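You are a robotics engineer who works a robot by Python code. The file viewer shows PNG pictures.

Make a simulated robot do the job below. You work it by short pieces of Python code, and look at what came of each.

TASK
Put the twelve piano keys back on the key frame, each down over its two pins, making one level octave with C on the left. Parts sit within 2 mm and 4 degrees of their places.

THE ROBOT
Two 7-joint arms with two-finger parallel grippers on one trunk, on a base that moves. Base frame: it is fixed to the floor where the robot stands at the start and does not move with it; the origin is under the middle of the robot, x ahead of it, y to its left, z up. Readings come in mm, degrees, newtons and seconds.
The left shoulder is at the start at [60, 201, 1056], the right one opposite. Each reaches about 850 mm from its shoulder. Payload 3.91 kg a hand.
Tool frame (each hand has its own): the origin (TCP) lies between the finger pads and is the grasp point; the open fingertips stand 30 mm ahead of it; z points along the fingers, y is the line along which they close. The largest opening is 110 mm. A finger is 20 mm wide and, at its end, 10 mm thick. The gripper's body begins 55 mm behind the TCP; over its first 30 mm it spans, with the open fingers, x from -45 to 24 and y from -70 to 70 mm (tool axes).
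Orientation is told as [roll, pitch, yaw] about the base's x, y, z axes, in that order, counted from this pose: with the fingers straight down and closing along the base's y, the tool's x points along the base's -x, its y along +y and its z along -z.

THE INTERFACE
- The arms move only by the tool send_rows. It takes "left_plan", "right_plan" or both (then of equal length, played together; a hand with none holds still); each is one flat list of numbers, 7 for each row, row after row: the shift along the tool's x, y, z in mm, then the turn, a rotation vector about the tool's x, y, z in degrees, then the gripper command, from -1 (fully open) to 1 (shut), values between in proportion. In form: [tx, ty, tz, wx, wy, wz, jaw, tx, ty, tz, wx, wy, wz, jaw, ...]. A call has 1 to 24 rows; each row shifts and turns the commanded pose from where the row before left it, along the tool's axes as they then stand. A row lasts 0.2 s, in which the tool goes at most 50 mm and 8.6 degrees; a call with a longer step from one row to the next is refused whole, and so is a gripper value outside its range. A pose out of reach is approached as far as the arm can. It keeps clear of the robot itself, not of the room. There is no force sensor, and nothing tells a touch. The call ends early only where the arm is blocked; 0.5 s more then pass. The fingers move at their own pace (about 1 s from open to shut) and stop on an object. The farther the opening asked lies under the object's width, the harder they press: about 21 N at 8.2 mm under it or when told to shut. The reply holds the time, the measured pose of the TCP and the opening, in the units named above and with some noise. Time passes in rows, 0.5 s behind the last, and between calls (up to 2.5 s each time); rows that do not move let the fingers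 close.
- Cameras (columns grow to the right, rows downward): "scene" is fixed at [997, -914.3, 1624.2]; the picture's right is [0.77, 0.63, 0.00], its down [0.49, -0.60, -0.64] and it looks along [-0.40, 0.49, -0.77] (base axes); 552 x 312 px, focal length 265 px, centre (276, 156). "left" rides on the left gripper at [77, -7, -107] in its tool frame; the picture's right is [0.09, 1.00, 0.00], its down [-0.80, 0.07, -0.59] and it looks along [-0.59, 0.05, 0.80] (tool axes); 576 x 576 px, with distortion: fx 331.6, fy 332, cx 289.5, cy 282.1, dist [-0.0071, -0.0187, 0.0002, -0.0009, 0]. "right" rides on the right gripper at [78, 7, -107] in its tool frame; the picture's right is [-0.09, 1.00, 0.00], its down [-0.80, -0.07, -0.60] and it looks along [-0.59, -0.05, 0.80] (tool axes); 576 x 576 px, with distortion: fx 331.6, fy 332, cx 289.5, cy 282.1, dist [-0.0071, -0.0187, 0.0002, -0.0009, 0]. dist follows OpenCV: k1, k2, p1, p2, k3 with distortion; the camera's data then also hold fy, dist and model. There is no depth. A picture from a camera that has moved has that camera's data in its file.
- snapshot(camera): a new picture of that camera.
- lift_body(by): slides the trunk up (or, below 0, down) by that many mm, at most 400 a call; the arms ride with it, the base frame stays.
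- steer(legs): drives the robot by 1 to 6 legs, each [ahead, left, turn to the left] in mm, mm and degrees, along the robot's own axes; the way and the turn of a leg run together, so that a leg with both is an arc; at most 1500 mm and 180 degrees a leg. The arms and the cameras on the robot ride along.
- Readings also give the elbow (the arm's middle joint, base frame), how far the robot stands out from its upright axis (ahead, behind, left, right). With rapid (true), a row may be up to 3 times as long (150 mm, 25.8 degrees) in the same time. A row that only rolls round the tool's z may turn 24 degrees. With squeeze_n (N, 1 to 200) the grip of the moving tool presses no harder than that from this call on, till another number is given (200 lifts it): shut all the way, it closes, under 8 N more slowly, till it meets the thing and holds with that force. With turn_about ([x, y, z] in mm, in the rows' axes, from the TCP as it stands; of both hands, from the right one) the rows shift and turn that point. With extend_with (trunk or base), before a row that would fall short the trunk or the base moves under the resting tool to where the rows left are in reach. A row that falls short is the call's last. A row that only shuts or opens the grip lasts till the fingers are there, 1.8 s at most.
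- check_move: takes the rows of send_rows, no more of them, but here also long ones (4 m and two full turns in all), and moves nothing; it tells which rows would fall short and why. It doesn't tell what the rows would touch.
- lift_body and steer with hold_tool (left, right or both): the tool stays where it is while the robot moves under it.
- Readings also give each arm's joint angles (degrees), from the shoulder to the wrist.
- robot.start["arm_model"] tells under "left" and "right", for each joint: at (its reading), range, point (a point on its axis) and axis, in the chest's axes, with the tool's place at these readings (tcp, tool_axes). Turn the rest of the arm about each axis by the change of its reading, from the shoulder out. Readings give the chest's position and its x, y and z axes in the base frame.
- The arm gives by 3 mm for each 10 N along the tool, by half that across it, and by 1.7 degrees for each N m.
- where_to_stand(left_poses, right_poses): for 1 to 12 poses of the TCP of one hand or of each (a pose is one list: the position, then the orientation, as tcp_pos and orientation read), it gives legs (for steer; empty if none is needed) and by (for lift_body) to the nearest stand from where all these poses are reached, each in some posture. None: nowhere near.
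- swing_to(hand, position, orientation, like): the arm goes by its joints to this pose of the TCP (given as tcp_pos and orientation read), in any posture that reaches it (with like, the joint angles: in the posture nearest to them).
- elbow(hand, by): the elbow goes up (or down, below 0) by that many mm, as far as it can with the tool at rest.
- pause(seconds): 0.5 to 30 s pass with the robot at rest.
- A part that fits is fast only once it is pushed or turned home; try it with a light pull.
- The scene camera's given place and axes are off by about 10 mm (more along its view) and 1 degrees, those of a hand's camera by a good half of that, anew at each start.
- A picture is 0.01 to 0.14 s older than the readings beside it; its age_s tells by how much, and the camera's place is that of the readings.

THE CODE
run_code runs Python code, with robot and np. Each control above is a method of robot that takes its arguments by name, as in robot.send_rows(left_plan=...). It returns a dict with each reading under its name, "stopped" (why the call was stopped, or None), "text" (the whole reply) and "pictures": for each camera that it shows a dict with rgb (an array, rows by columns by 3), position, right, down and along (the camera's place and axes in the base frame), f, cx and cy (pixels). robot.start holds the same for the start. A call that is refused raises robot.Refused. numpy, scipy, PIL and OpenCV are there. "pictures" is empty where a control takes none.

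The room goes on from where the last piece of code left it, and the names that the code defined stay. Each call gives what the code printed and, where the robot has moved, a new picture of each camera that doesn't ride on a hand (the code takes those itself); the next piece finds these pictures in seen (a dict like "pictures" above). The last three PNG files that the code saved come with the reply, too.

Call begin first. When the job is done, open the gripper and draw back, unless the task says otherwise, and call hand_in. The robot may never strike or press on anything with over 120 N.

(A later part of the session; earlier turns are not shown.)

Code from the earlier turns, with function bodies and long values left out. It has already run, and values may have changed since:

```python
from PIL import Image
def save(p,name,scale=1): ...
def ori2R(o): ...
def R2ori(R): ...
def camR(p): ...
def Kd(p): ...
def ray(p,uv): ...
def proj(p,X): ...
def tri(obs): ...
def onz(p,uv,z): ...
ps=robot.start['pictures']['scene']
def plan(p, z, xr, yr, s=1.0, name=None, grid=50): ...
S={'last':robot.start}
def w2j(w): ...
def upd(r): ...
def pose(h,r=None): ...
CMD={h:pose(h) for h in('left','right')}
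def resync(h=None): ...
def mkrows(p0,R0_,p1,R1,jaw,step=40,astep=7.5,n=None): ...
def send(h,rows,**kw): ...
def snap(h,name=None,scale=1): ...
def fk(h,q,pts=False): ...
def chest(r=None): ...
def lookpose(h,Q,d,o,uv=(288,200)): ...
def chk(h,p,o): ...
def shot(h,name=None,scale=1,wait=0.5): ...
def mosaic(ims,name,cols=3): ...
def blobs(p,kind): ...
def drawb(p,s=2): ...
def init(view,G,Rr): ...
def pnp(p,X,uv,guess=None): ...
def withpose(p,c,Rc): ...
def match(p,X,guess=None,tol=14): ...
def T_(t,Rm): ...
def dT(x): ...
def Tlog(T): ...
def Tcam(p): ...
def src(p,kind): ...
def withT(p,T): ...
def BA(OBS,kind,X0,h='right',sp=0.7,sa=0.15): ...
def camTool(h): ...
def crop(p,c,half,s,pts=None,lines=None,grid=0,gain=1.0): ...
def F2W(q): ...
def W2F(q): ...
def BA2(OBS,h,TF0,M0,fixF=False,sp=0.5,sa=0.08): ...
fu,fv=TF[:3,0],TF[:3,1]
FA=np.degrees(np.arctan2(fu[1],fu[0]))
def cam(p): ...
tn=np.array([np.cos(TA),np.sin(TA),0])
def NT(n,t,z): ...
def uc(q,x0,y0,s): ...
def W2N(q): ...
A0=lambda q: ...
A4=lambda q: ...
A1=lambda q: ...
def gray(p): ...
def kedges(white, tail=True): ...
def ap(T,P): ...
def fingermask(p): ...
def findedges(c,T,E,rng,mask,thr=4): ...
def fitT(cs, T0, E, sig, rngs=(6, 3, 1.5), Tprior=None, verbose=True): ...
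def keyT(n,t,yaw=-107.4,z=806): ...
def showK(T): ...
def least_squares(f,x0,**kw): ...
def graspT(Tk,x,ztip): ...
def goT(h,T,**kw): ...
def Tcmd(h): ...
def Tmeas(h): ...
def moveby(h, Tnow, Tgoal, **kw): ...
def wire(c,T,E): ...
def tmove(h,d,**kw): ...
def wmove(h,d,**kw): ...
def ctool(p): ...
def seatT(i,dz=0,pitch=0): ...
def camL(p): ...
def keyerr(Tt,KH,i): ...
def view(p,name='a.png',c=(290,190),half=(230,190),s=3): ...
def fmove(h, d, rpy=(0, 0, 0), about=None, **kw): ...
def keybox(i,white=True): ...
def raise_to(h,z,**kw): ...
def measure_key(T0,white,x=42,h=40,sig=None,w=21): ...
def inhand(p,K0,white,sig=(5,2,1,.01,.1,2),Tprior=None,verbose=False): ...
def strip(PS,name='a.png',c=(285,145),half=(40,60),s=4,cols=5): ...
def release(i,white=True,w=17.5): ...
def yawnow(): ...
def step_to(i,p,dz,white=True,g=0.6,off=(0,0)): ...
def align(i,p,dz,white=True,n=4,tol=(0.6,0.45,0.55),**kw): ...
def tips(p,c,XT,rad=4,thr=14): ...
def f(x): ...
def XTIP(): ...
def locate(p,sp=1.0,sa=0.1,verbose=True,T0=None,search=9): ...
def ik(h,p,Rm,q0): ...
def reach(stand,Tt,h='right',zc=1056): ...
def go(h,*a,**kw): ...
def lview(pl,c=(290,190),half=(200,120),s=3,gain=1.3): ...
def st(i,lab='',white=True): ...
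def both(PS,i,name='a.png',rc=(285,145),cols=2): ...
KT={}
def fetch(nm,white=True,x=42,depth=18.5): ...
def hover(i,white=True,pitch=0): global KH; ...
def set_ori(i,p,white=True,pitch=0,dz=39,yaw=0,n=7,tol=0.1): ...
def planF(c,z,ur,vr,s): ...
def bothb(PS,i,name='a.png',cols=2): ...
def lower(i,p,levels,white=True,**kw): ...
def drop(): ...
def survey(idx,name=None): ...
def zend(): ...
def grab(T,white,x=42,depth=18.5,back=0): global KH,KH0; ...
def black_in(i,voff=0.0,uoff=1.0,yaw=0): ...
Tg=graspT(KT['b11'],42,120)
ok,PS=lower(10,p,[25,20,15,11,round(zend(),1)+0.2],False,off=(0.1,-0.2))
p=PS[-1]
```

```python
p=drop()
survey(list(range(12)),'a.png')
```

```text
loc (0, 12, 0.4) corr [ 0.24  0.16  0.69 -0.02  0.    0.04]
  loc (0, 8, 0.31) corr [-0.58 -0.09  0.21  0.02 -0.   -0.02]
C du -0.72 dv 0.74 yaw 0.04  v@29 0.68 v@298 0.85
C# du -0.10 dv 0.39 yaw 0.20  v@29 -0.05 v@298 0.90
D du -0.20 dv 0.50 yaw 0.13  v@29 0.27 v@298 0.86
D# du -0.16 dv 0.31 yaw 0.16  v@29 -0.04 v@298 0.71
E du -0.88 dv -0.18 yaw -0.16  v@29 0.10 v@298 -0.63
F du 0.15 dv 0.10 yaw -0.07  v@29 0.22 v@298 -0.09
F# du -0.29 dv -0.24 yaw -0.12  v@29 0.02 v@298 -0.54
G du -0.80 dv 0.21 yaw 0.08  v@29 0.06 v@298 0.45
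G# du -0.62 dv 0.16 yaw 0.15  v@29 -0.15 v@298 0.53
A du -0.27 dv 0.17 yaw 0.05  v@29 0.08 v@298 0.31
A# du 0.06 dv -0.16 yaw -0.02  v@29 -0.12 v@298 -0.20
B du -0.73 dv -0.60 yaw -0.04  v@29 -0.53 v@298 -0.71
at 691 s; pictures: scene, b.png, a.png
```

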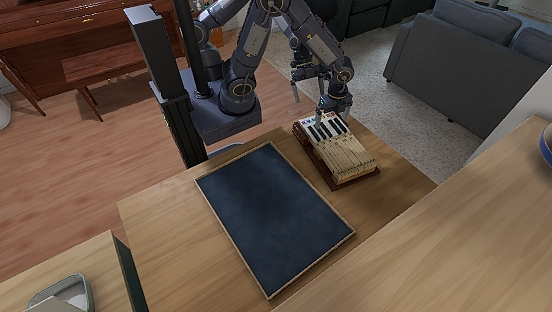

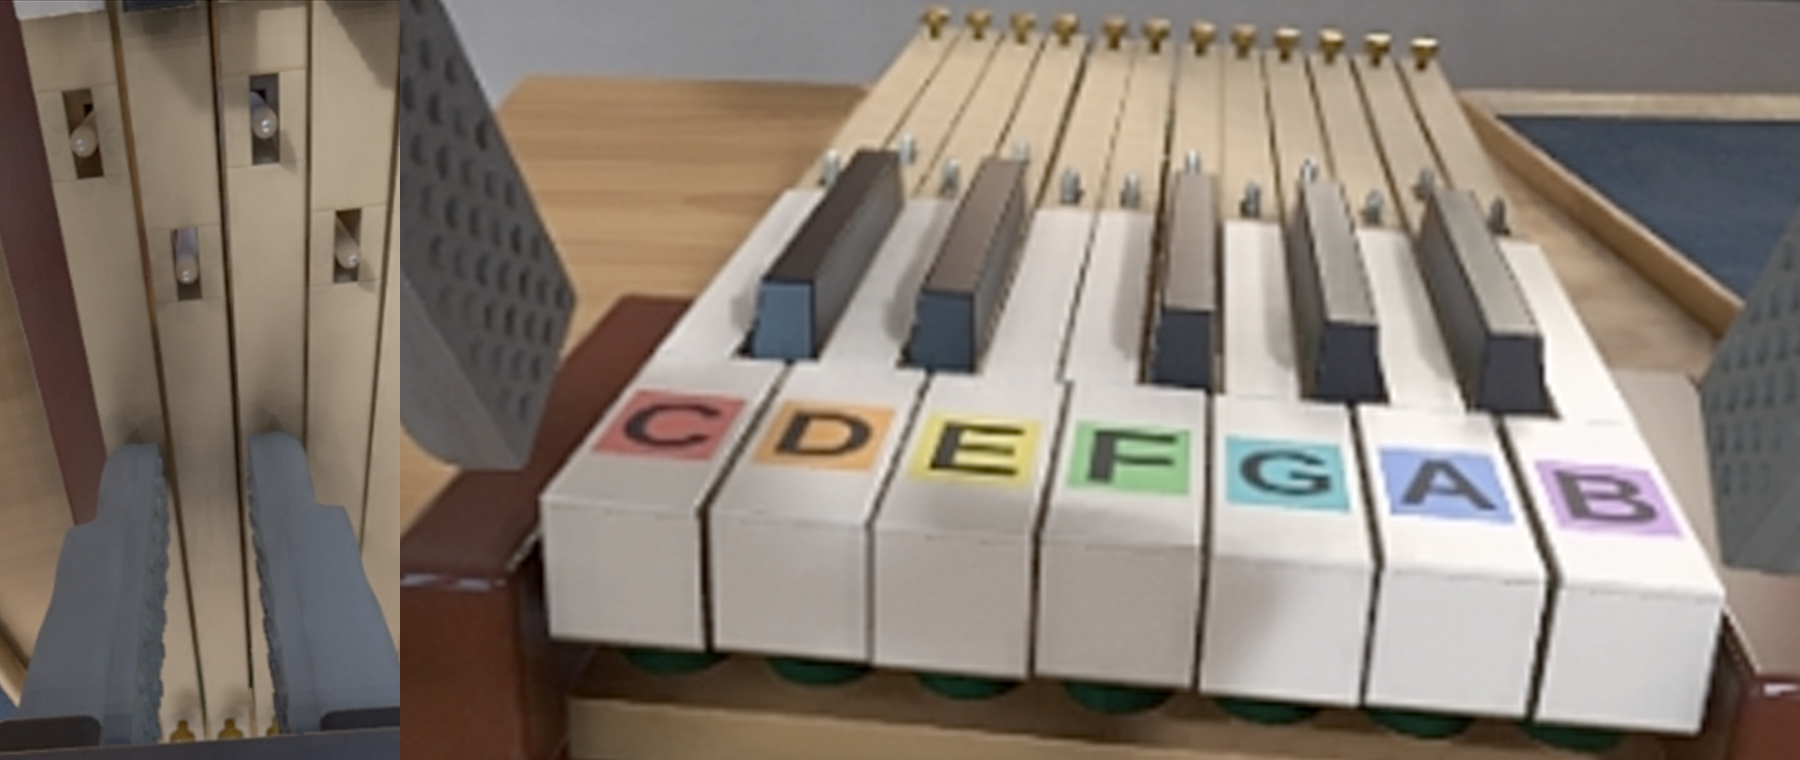

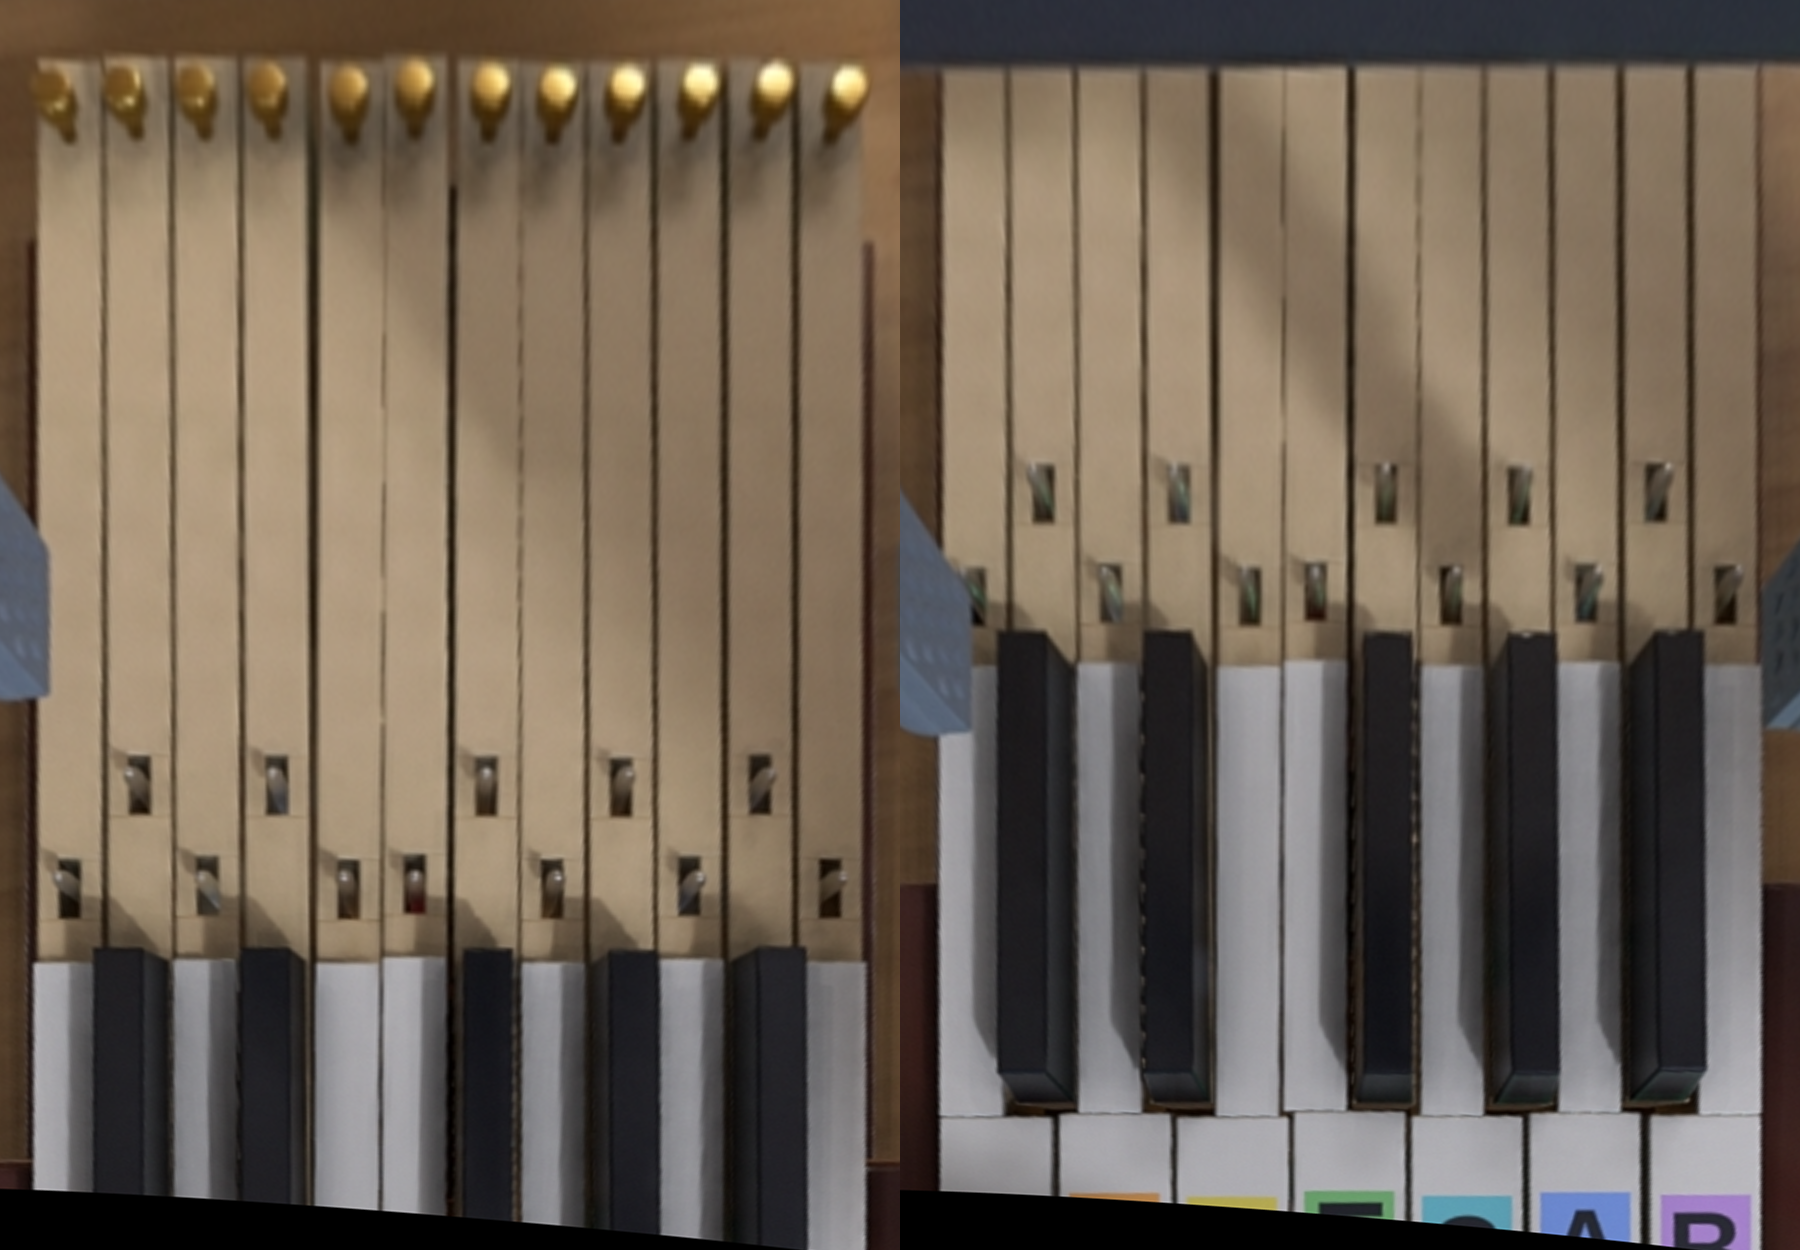

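```python
go('left',CMD['left'][0]+[0,0,150]-70*fu,[0,-10,FA+10],step=25,quiet=True)
raise_to('right',980)
o=[0,-40,FA+85];pp=lookpose('right',F2W([160,-82,830]),270,o,uv=(288,260));print(W2F(pp),chk('right',pp+[0,0,80],o)['text'])
go('right',F2W([150,-170,990]),[0,0,FA+85],quiet=True)
go('right',pp+[0,0,70],o,quiet=True);go('right',pp,o,step=15)
p=shot('right');Image.fromarray(lview(p,(288,250),(280,110),3)).save('a.png')
```

```text
[ 140.84 -209.92  879.84] every row is in reach
right at [ 626.7 -396.9  881.9] [0.2, -40.1, 57.4] err [-2.33 -3.21  2.06] [0.17 0.08 0.08] w 109.7 t 699.6
at 700 s; pictures: scene, a.png
```

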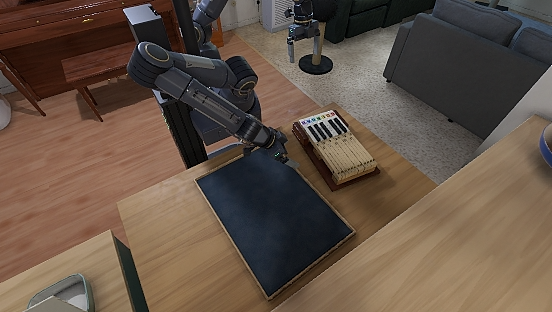

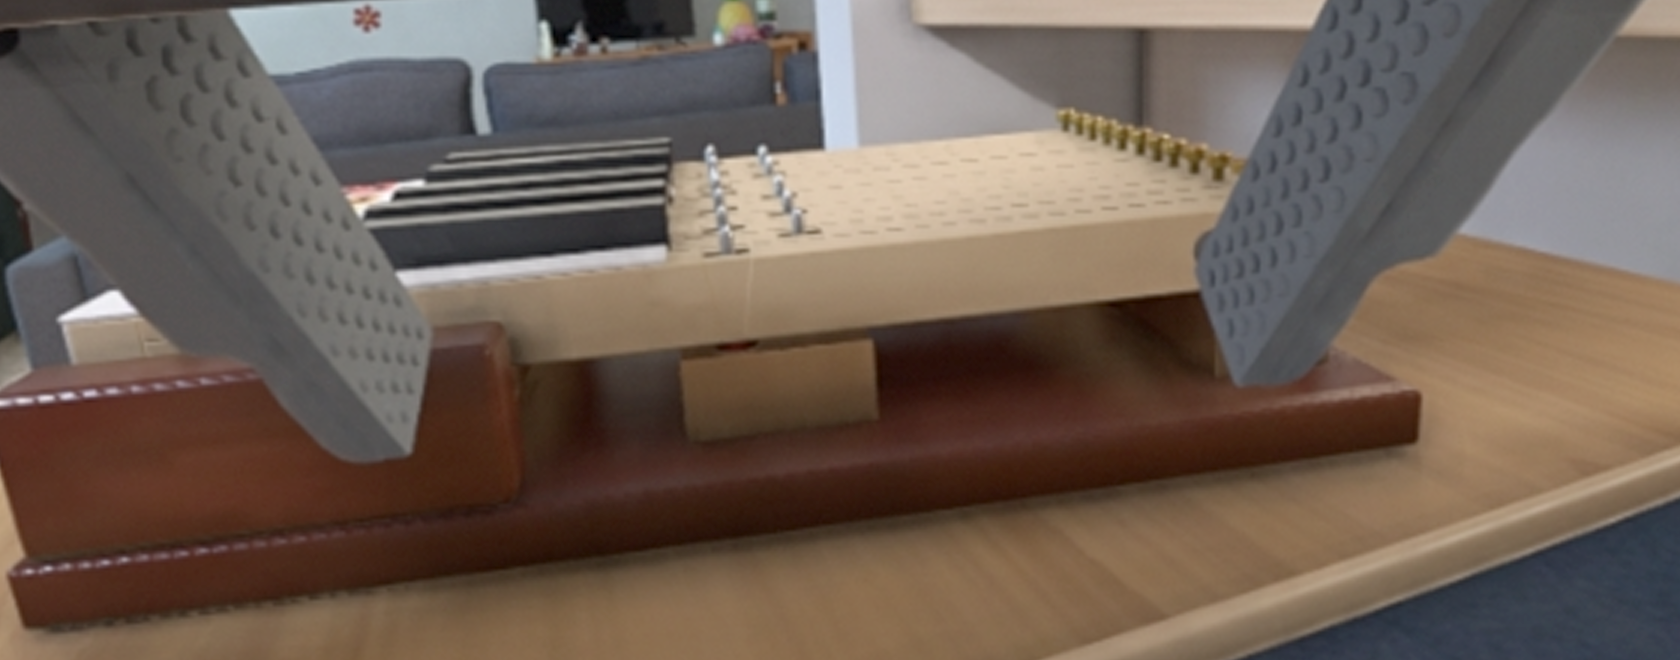

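```python
go('right',CMD['right'][0]+[0,0,150],[0,-15,FA+70],step=20,quiet=True)
go('right',NT(700,-380,1090),[0,0,20],w=110)
r=upd(robot.pause(seconds=2));print(r['left_tcp_pos'],r['right_tcp_pos'],r['left_gripper_width'],r['right_gripper_width'])
s1=robot.snapshot(camera='scene')['pictures']['scene']
Image.fromarray(np.hstack([crop(ps,(290,195),(110,110),4),crop(s1,(290,195),(110,110),4)])).save('a.png')
```

```text
right at [ 552.6 -575.7 1094.1] [0.1, 0.0, 20.5] err [-1.73 -3.76  4.1 ] [0.09 0.03 0.5 ] w 109.7 t 704.1
[451.7, -65.9, 1069.5] [552.7, -575.4, 1094.1] 110.2 109.7
at 706 s; pictures: scene, a.png
```

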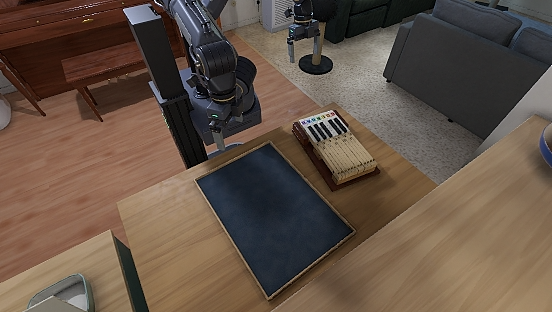

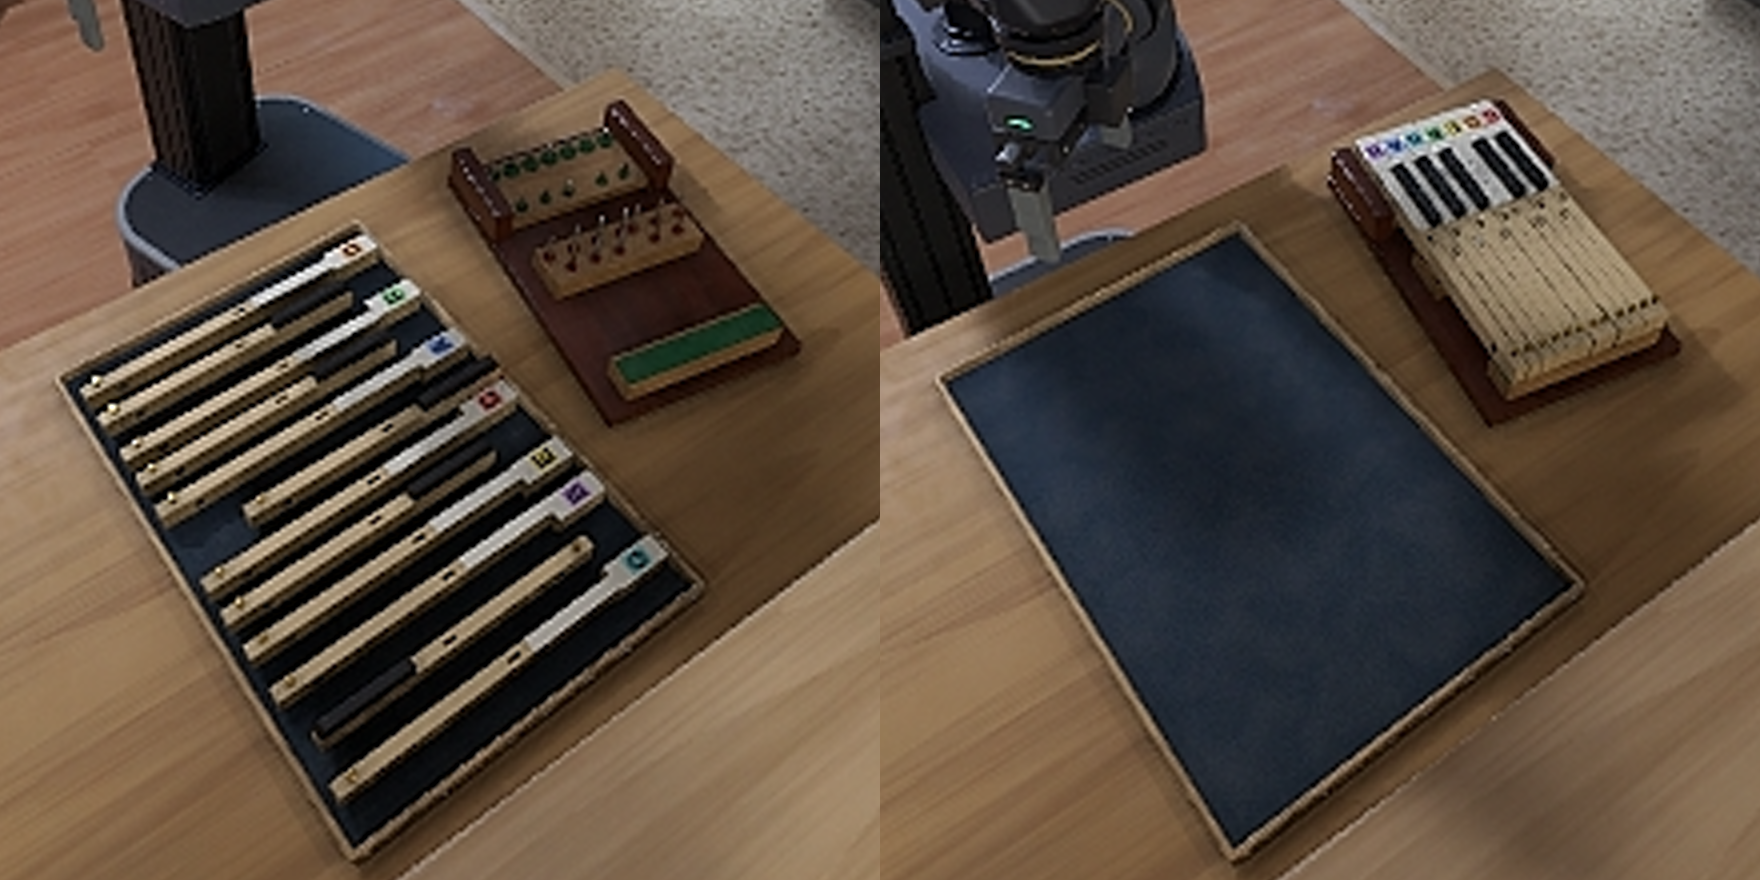

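Request:
hand_in()

```text
Handed in.
```

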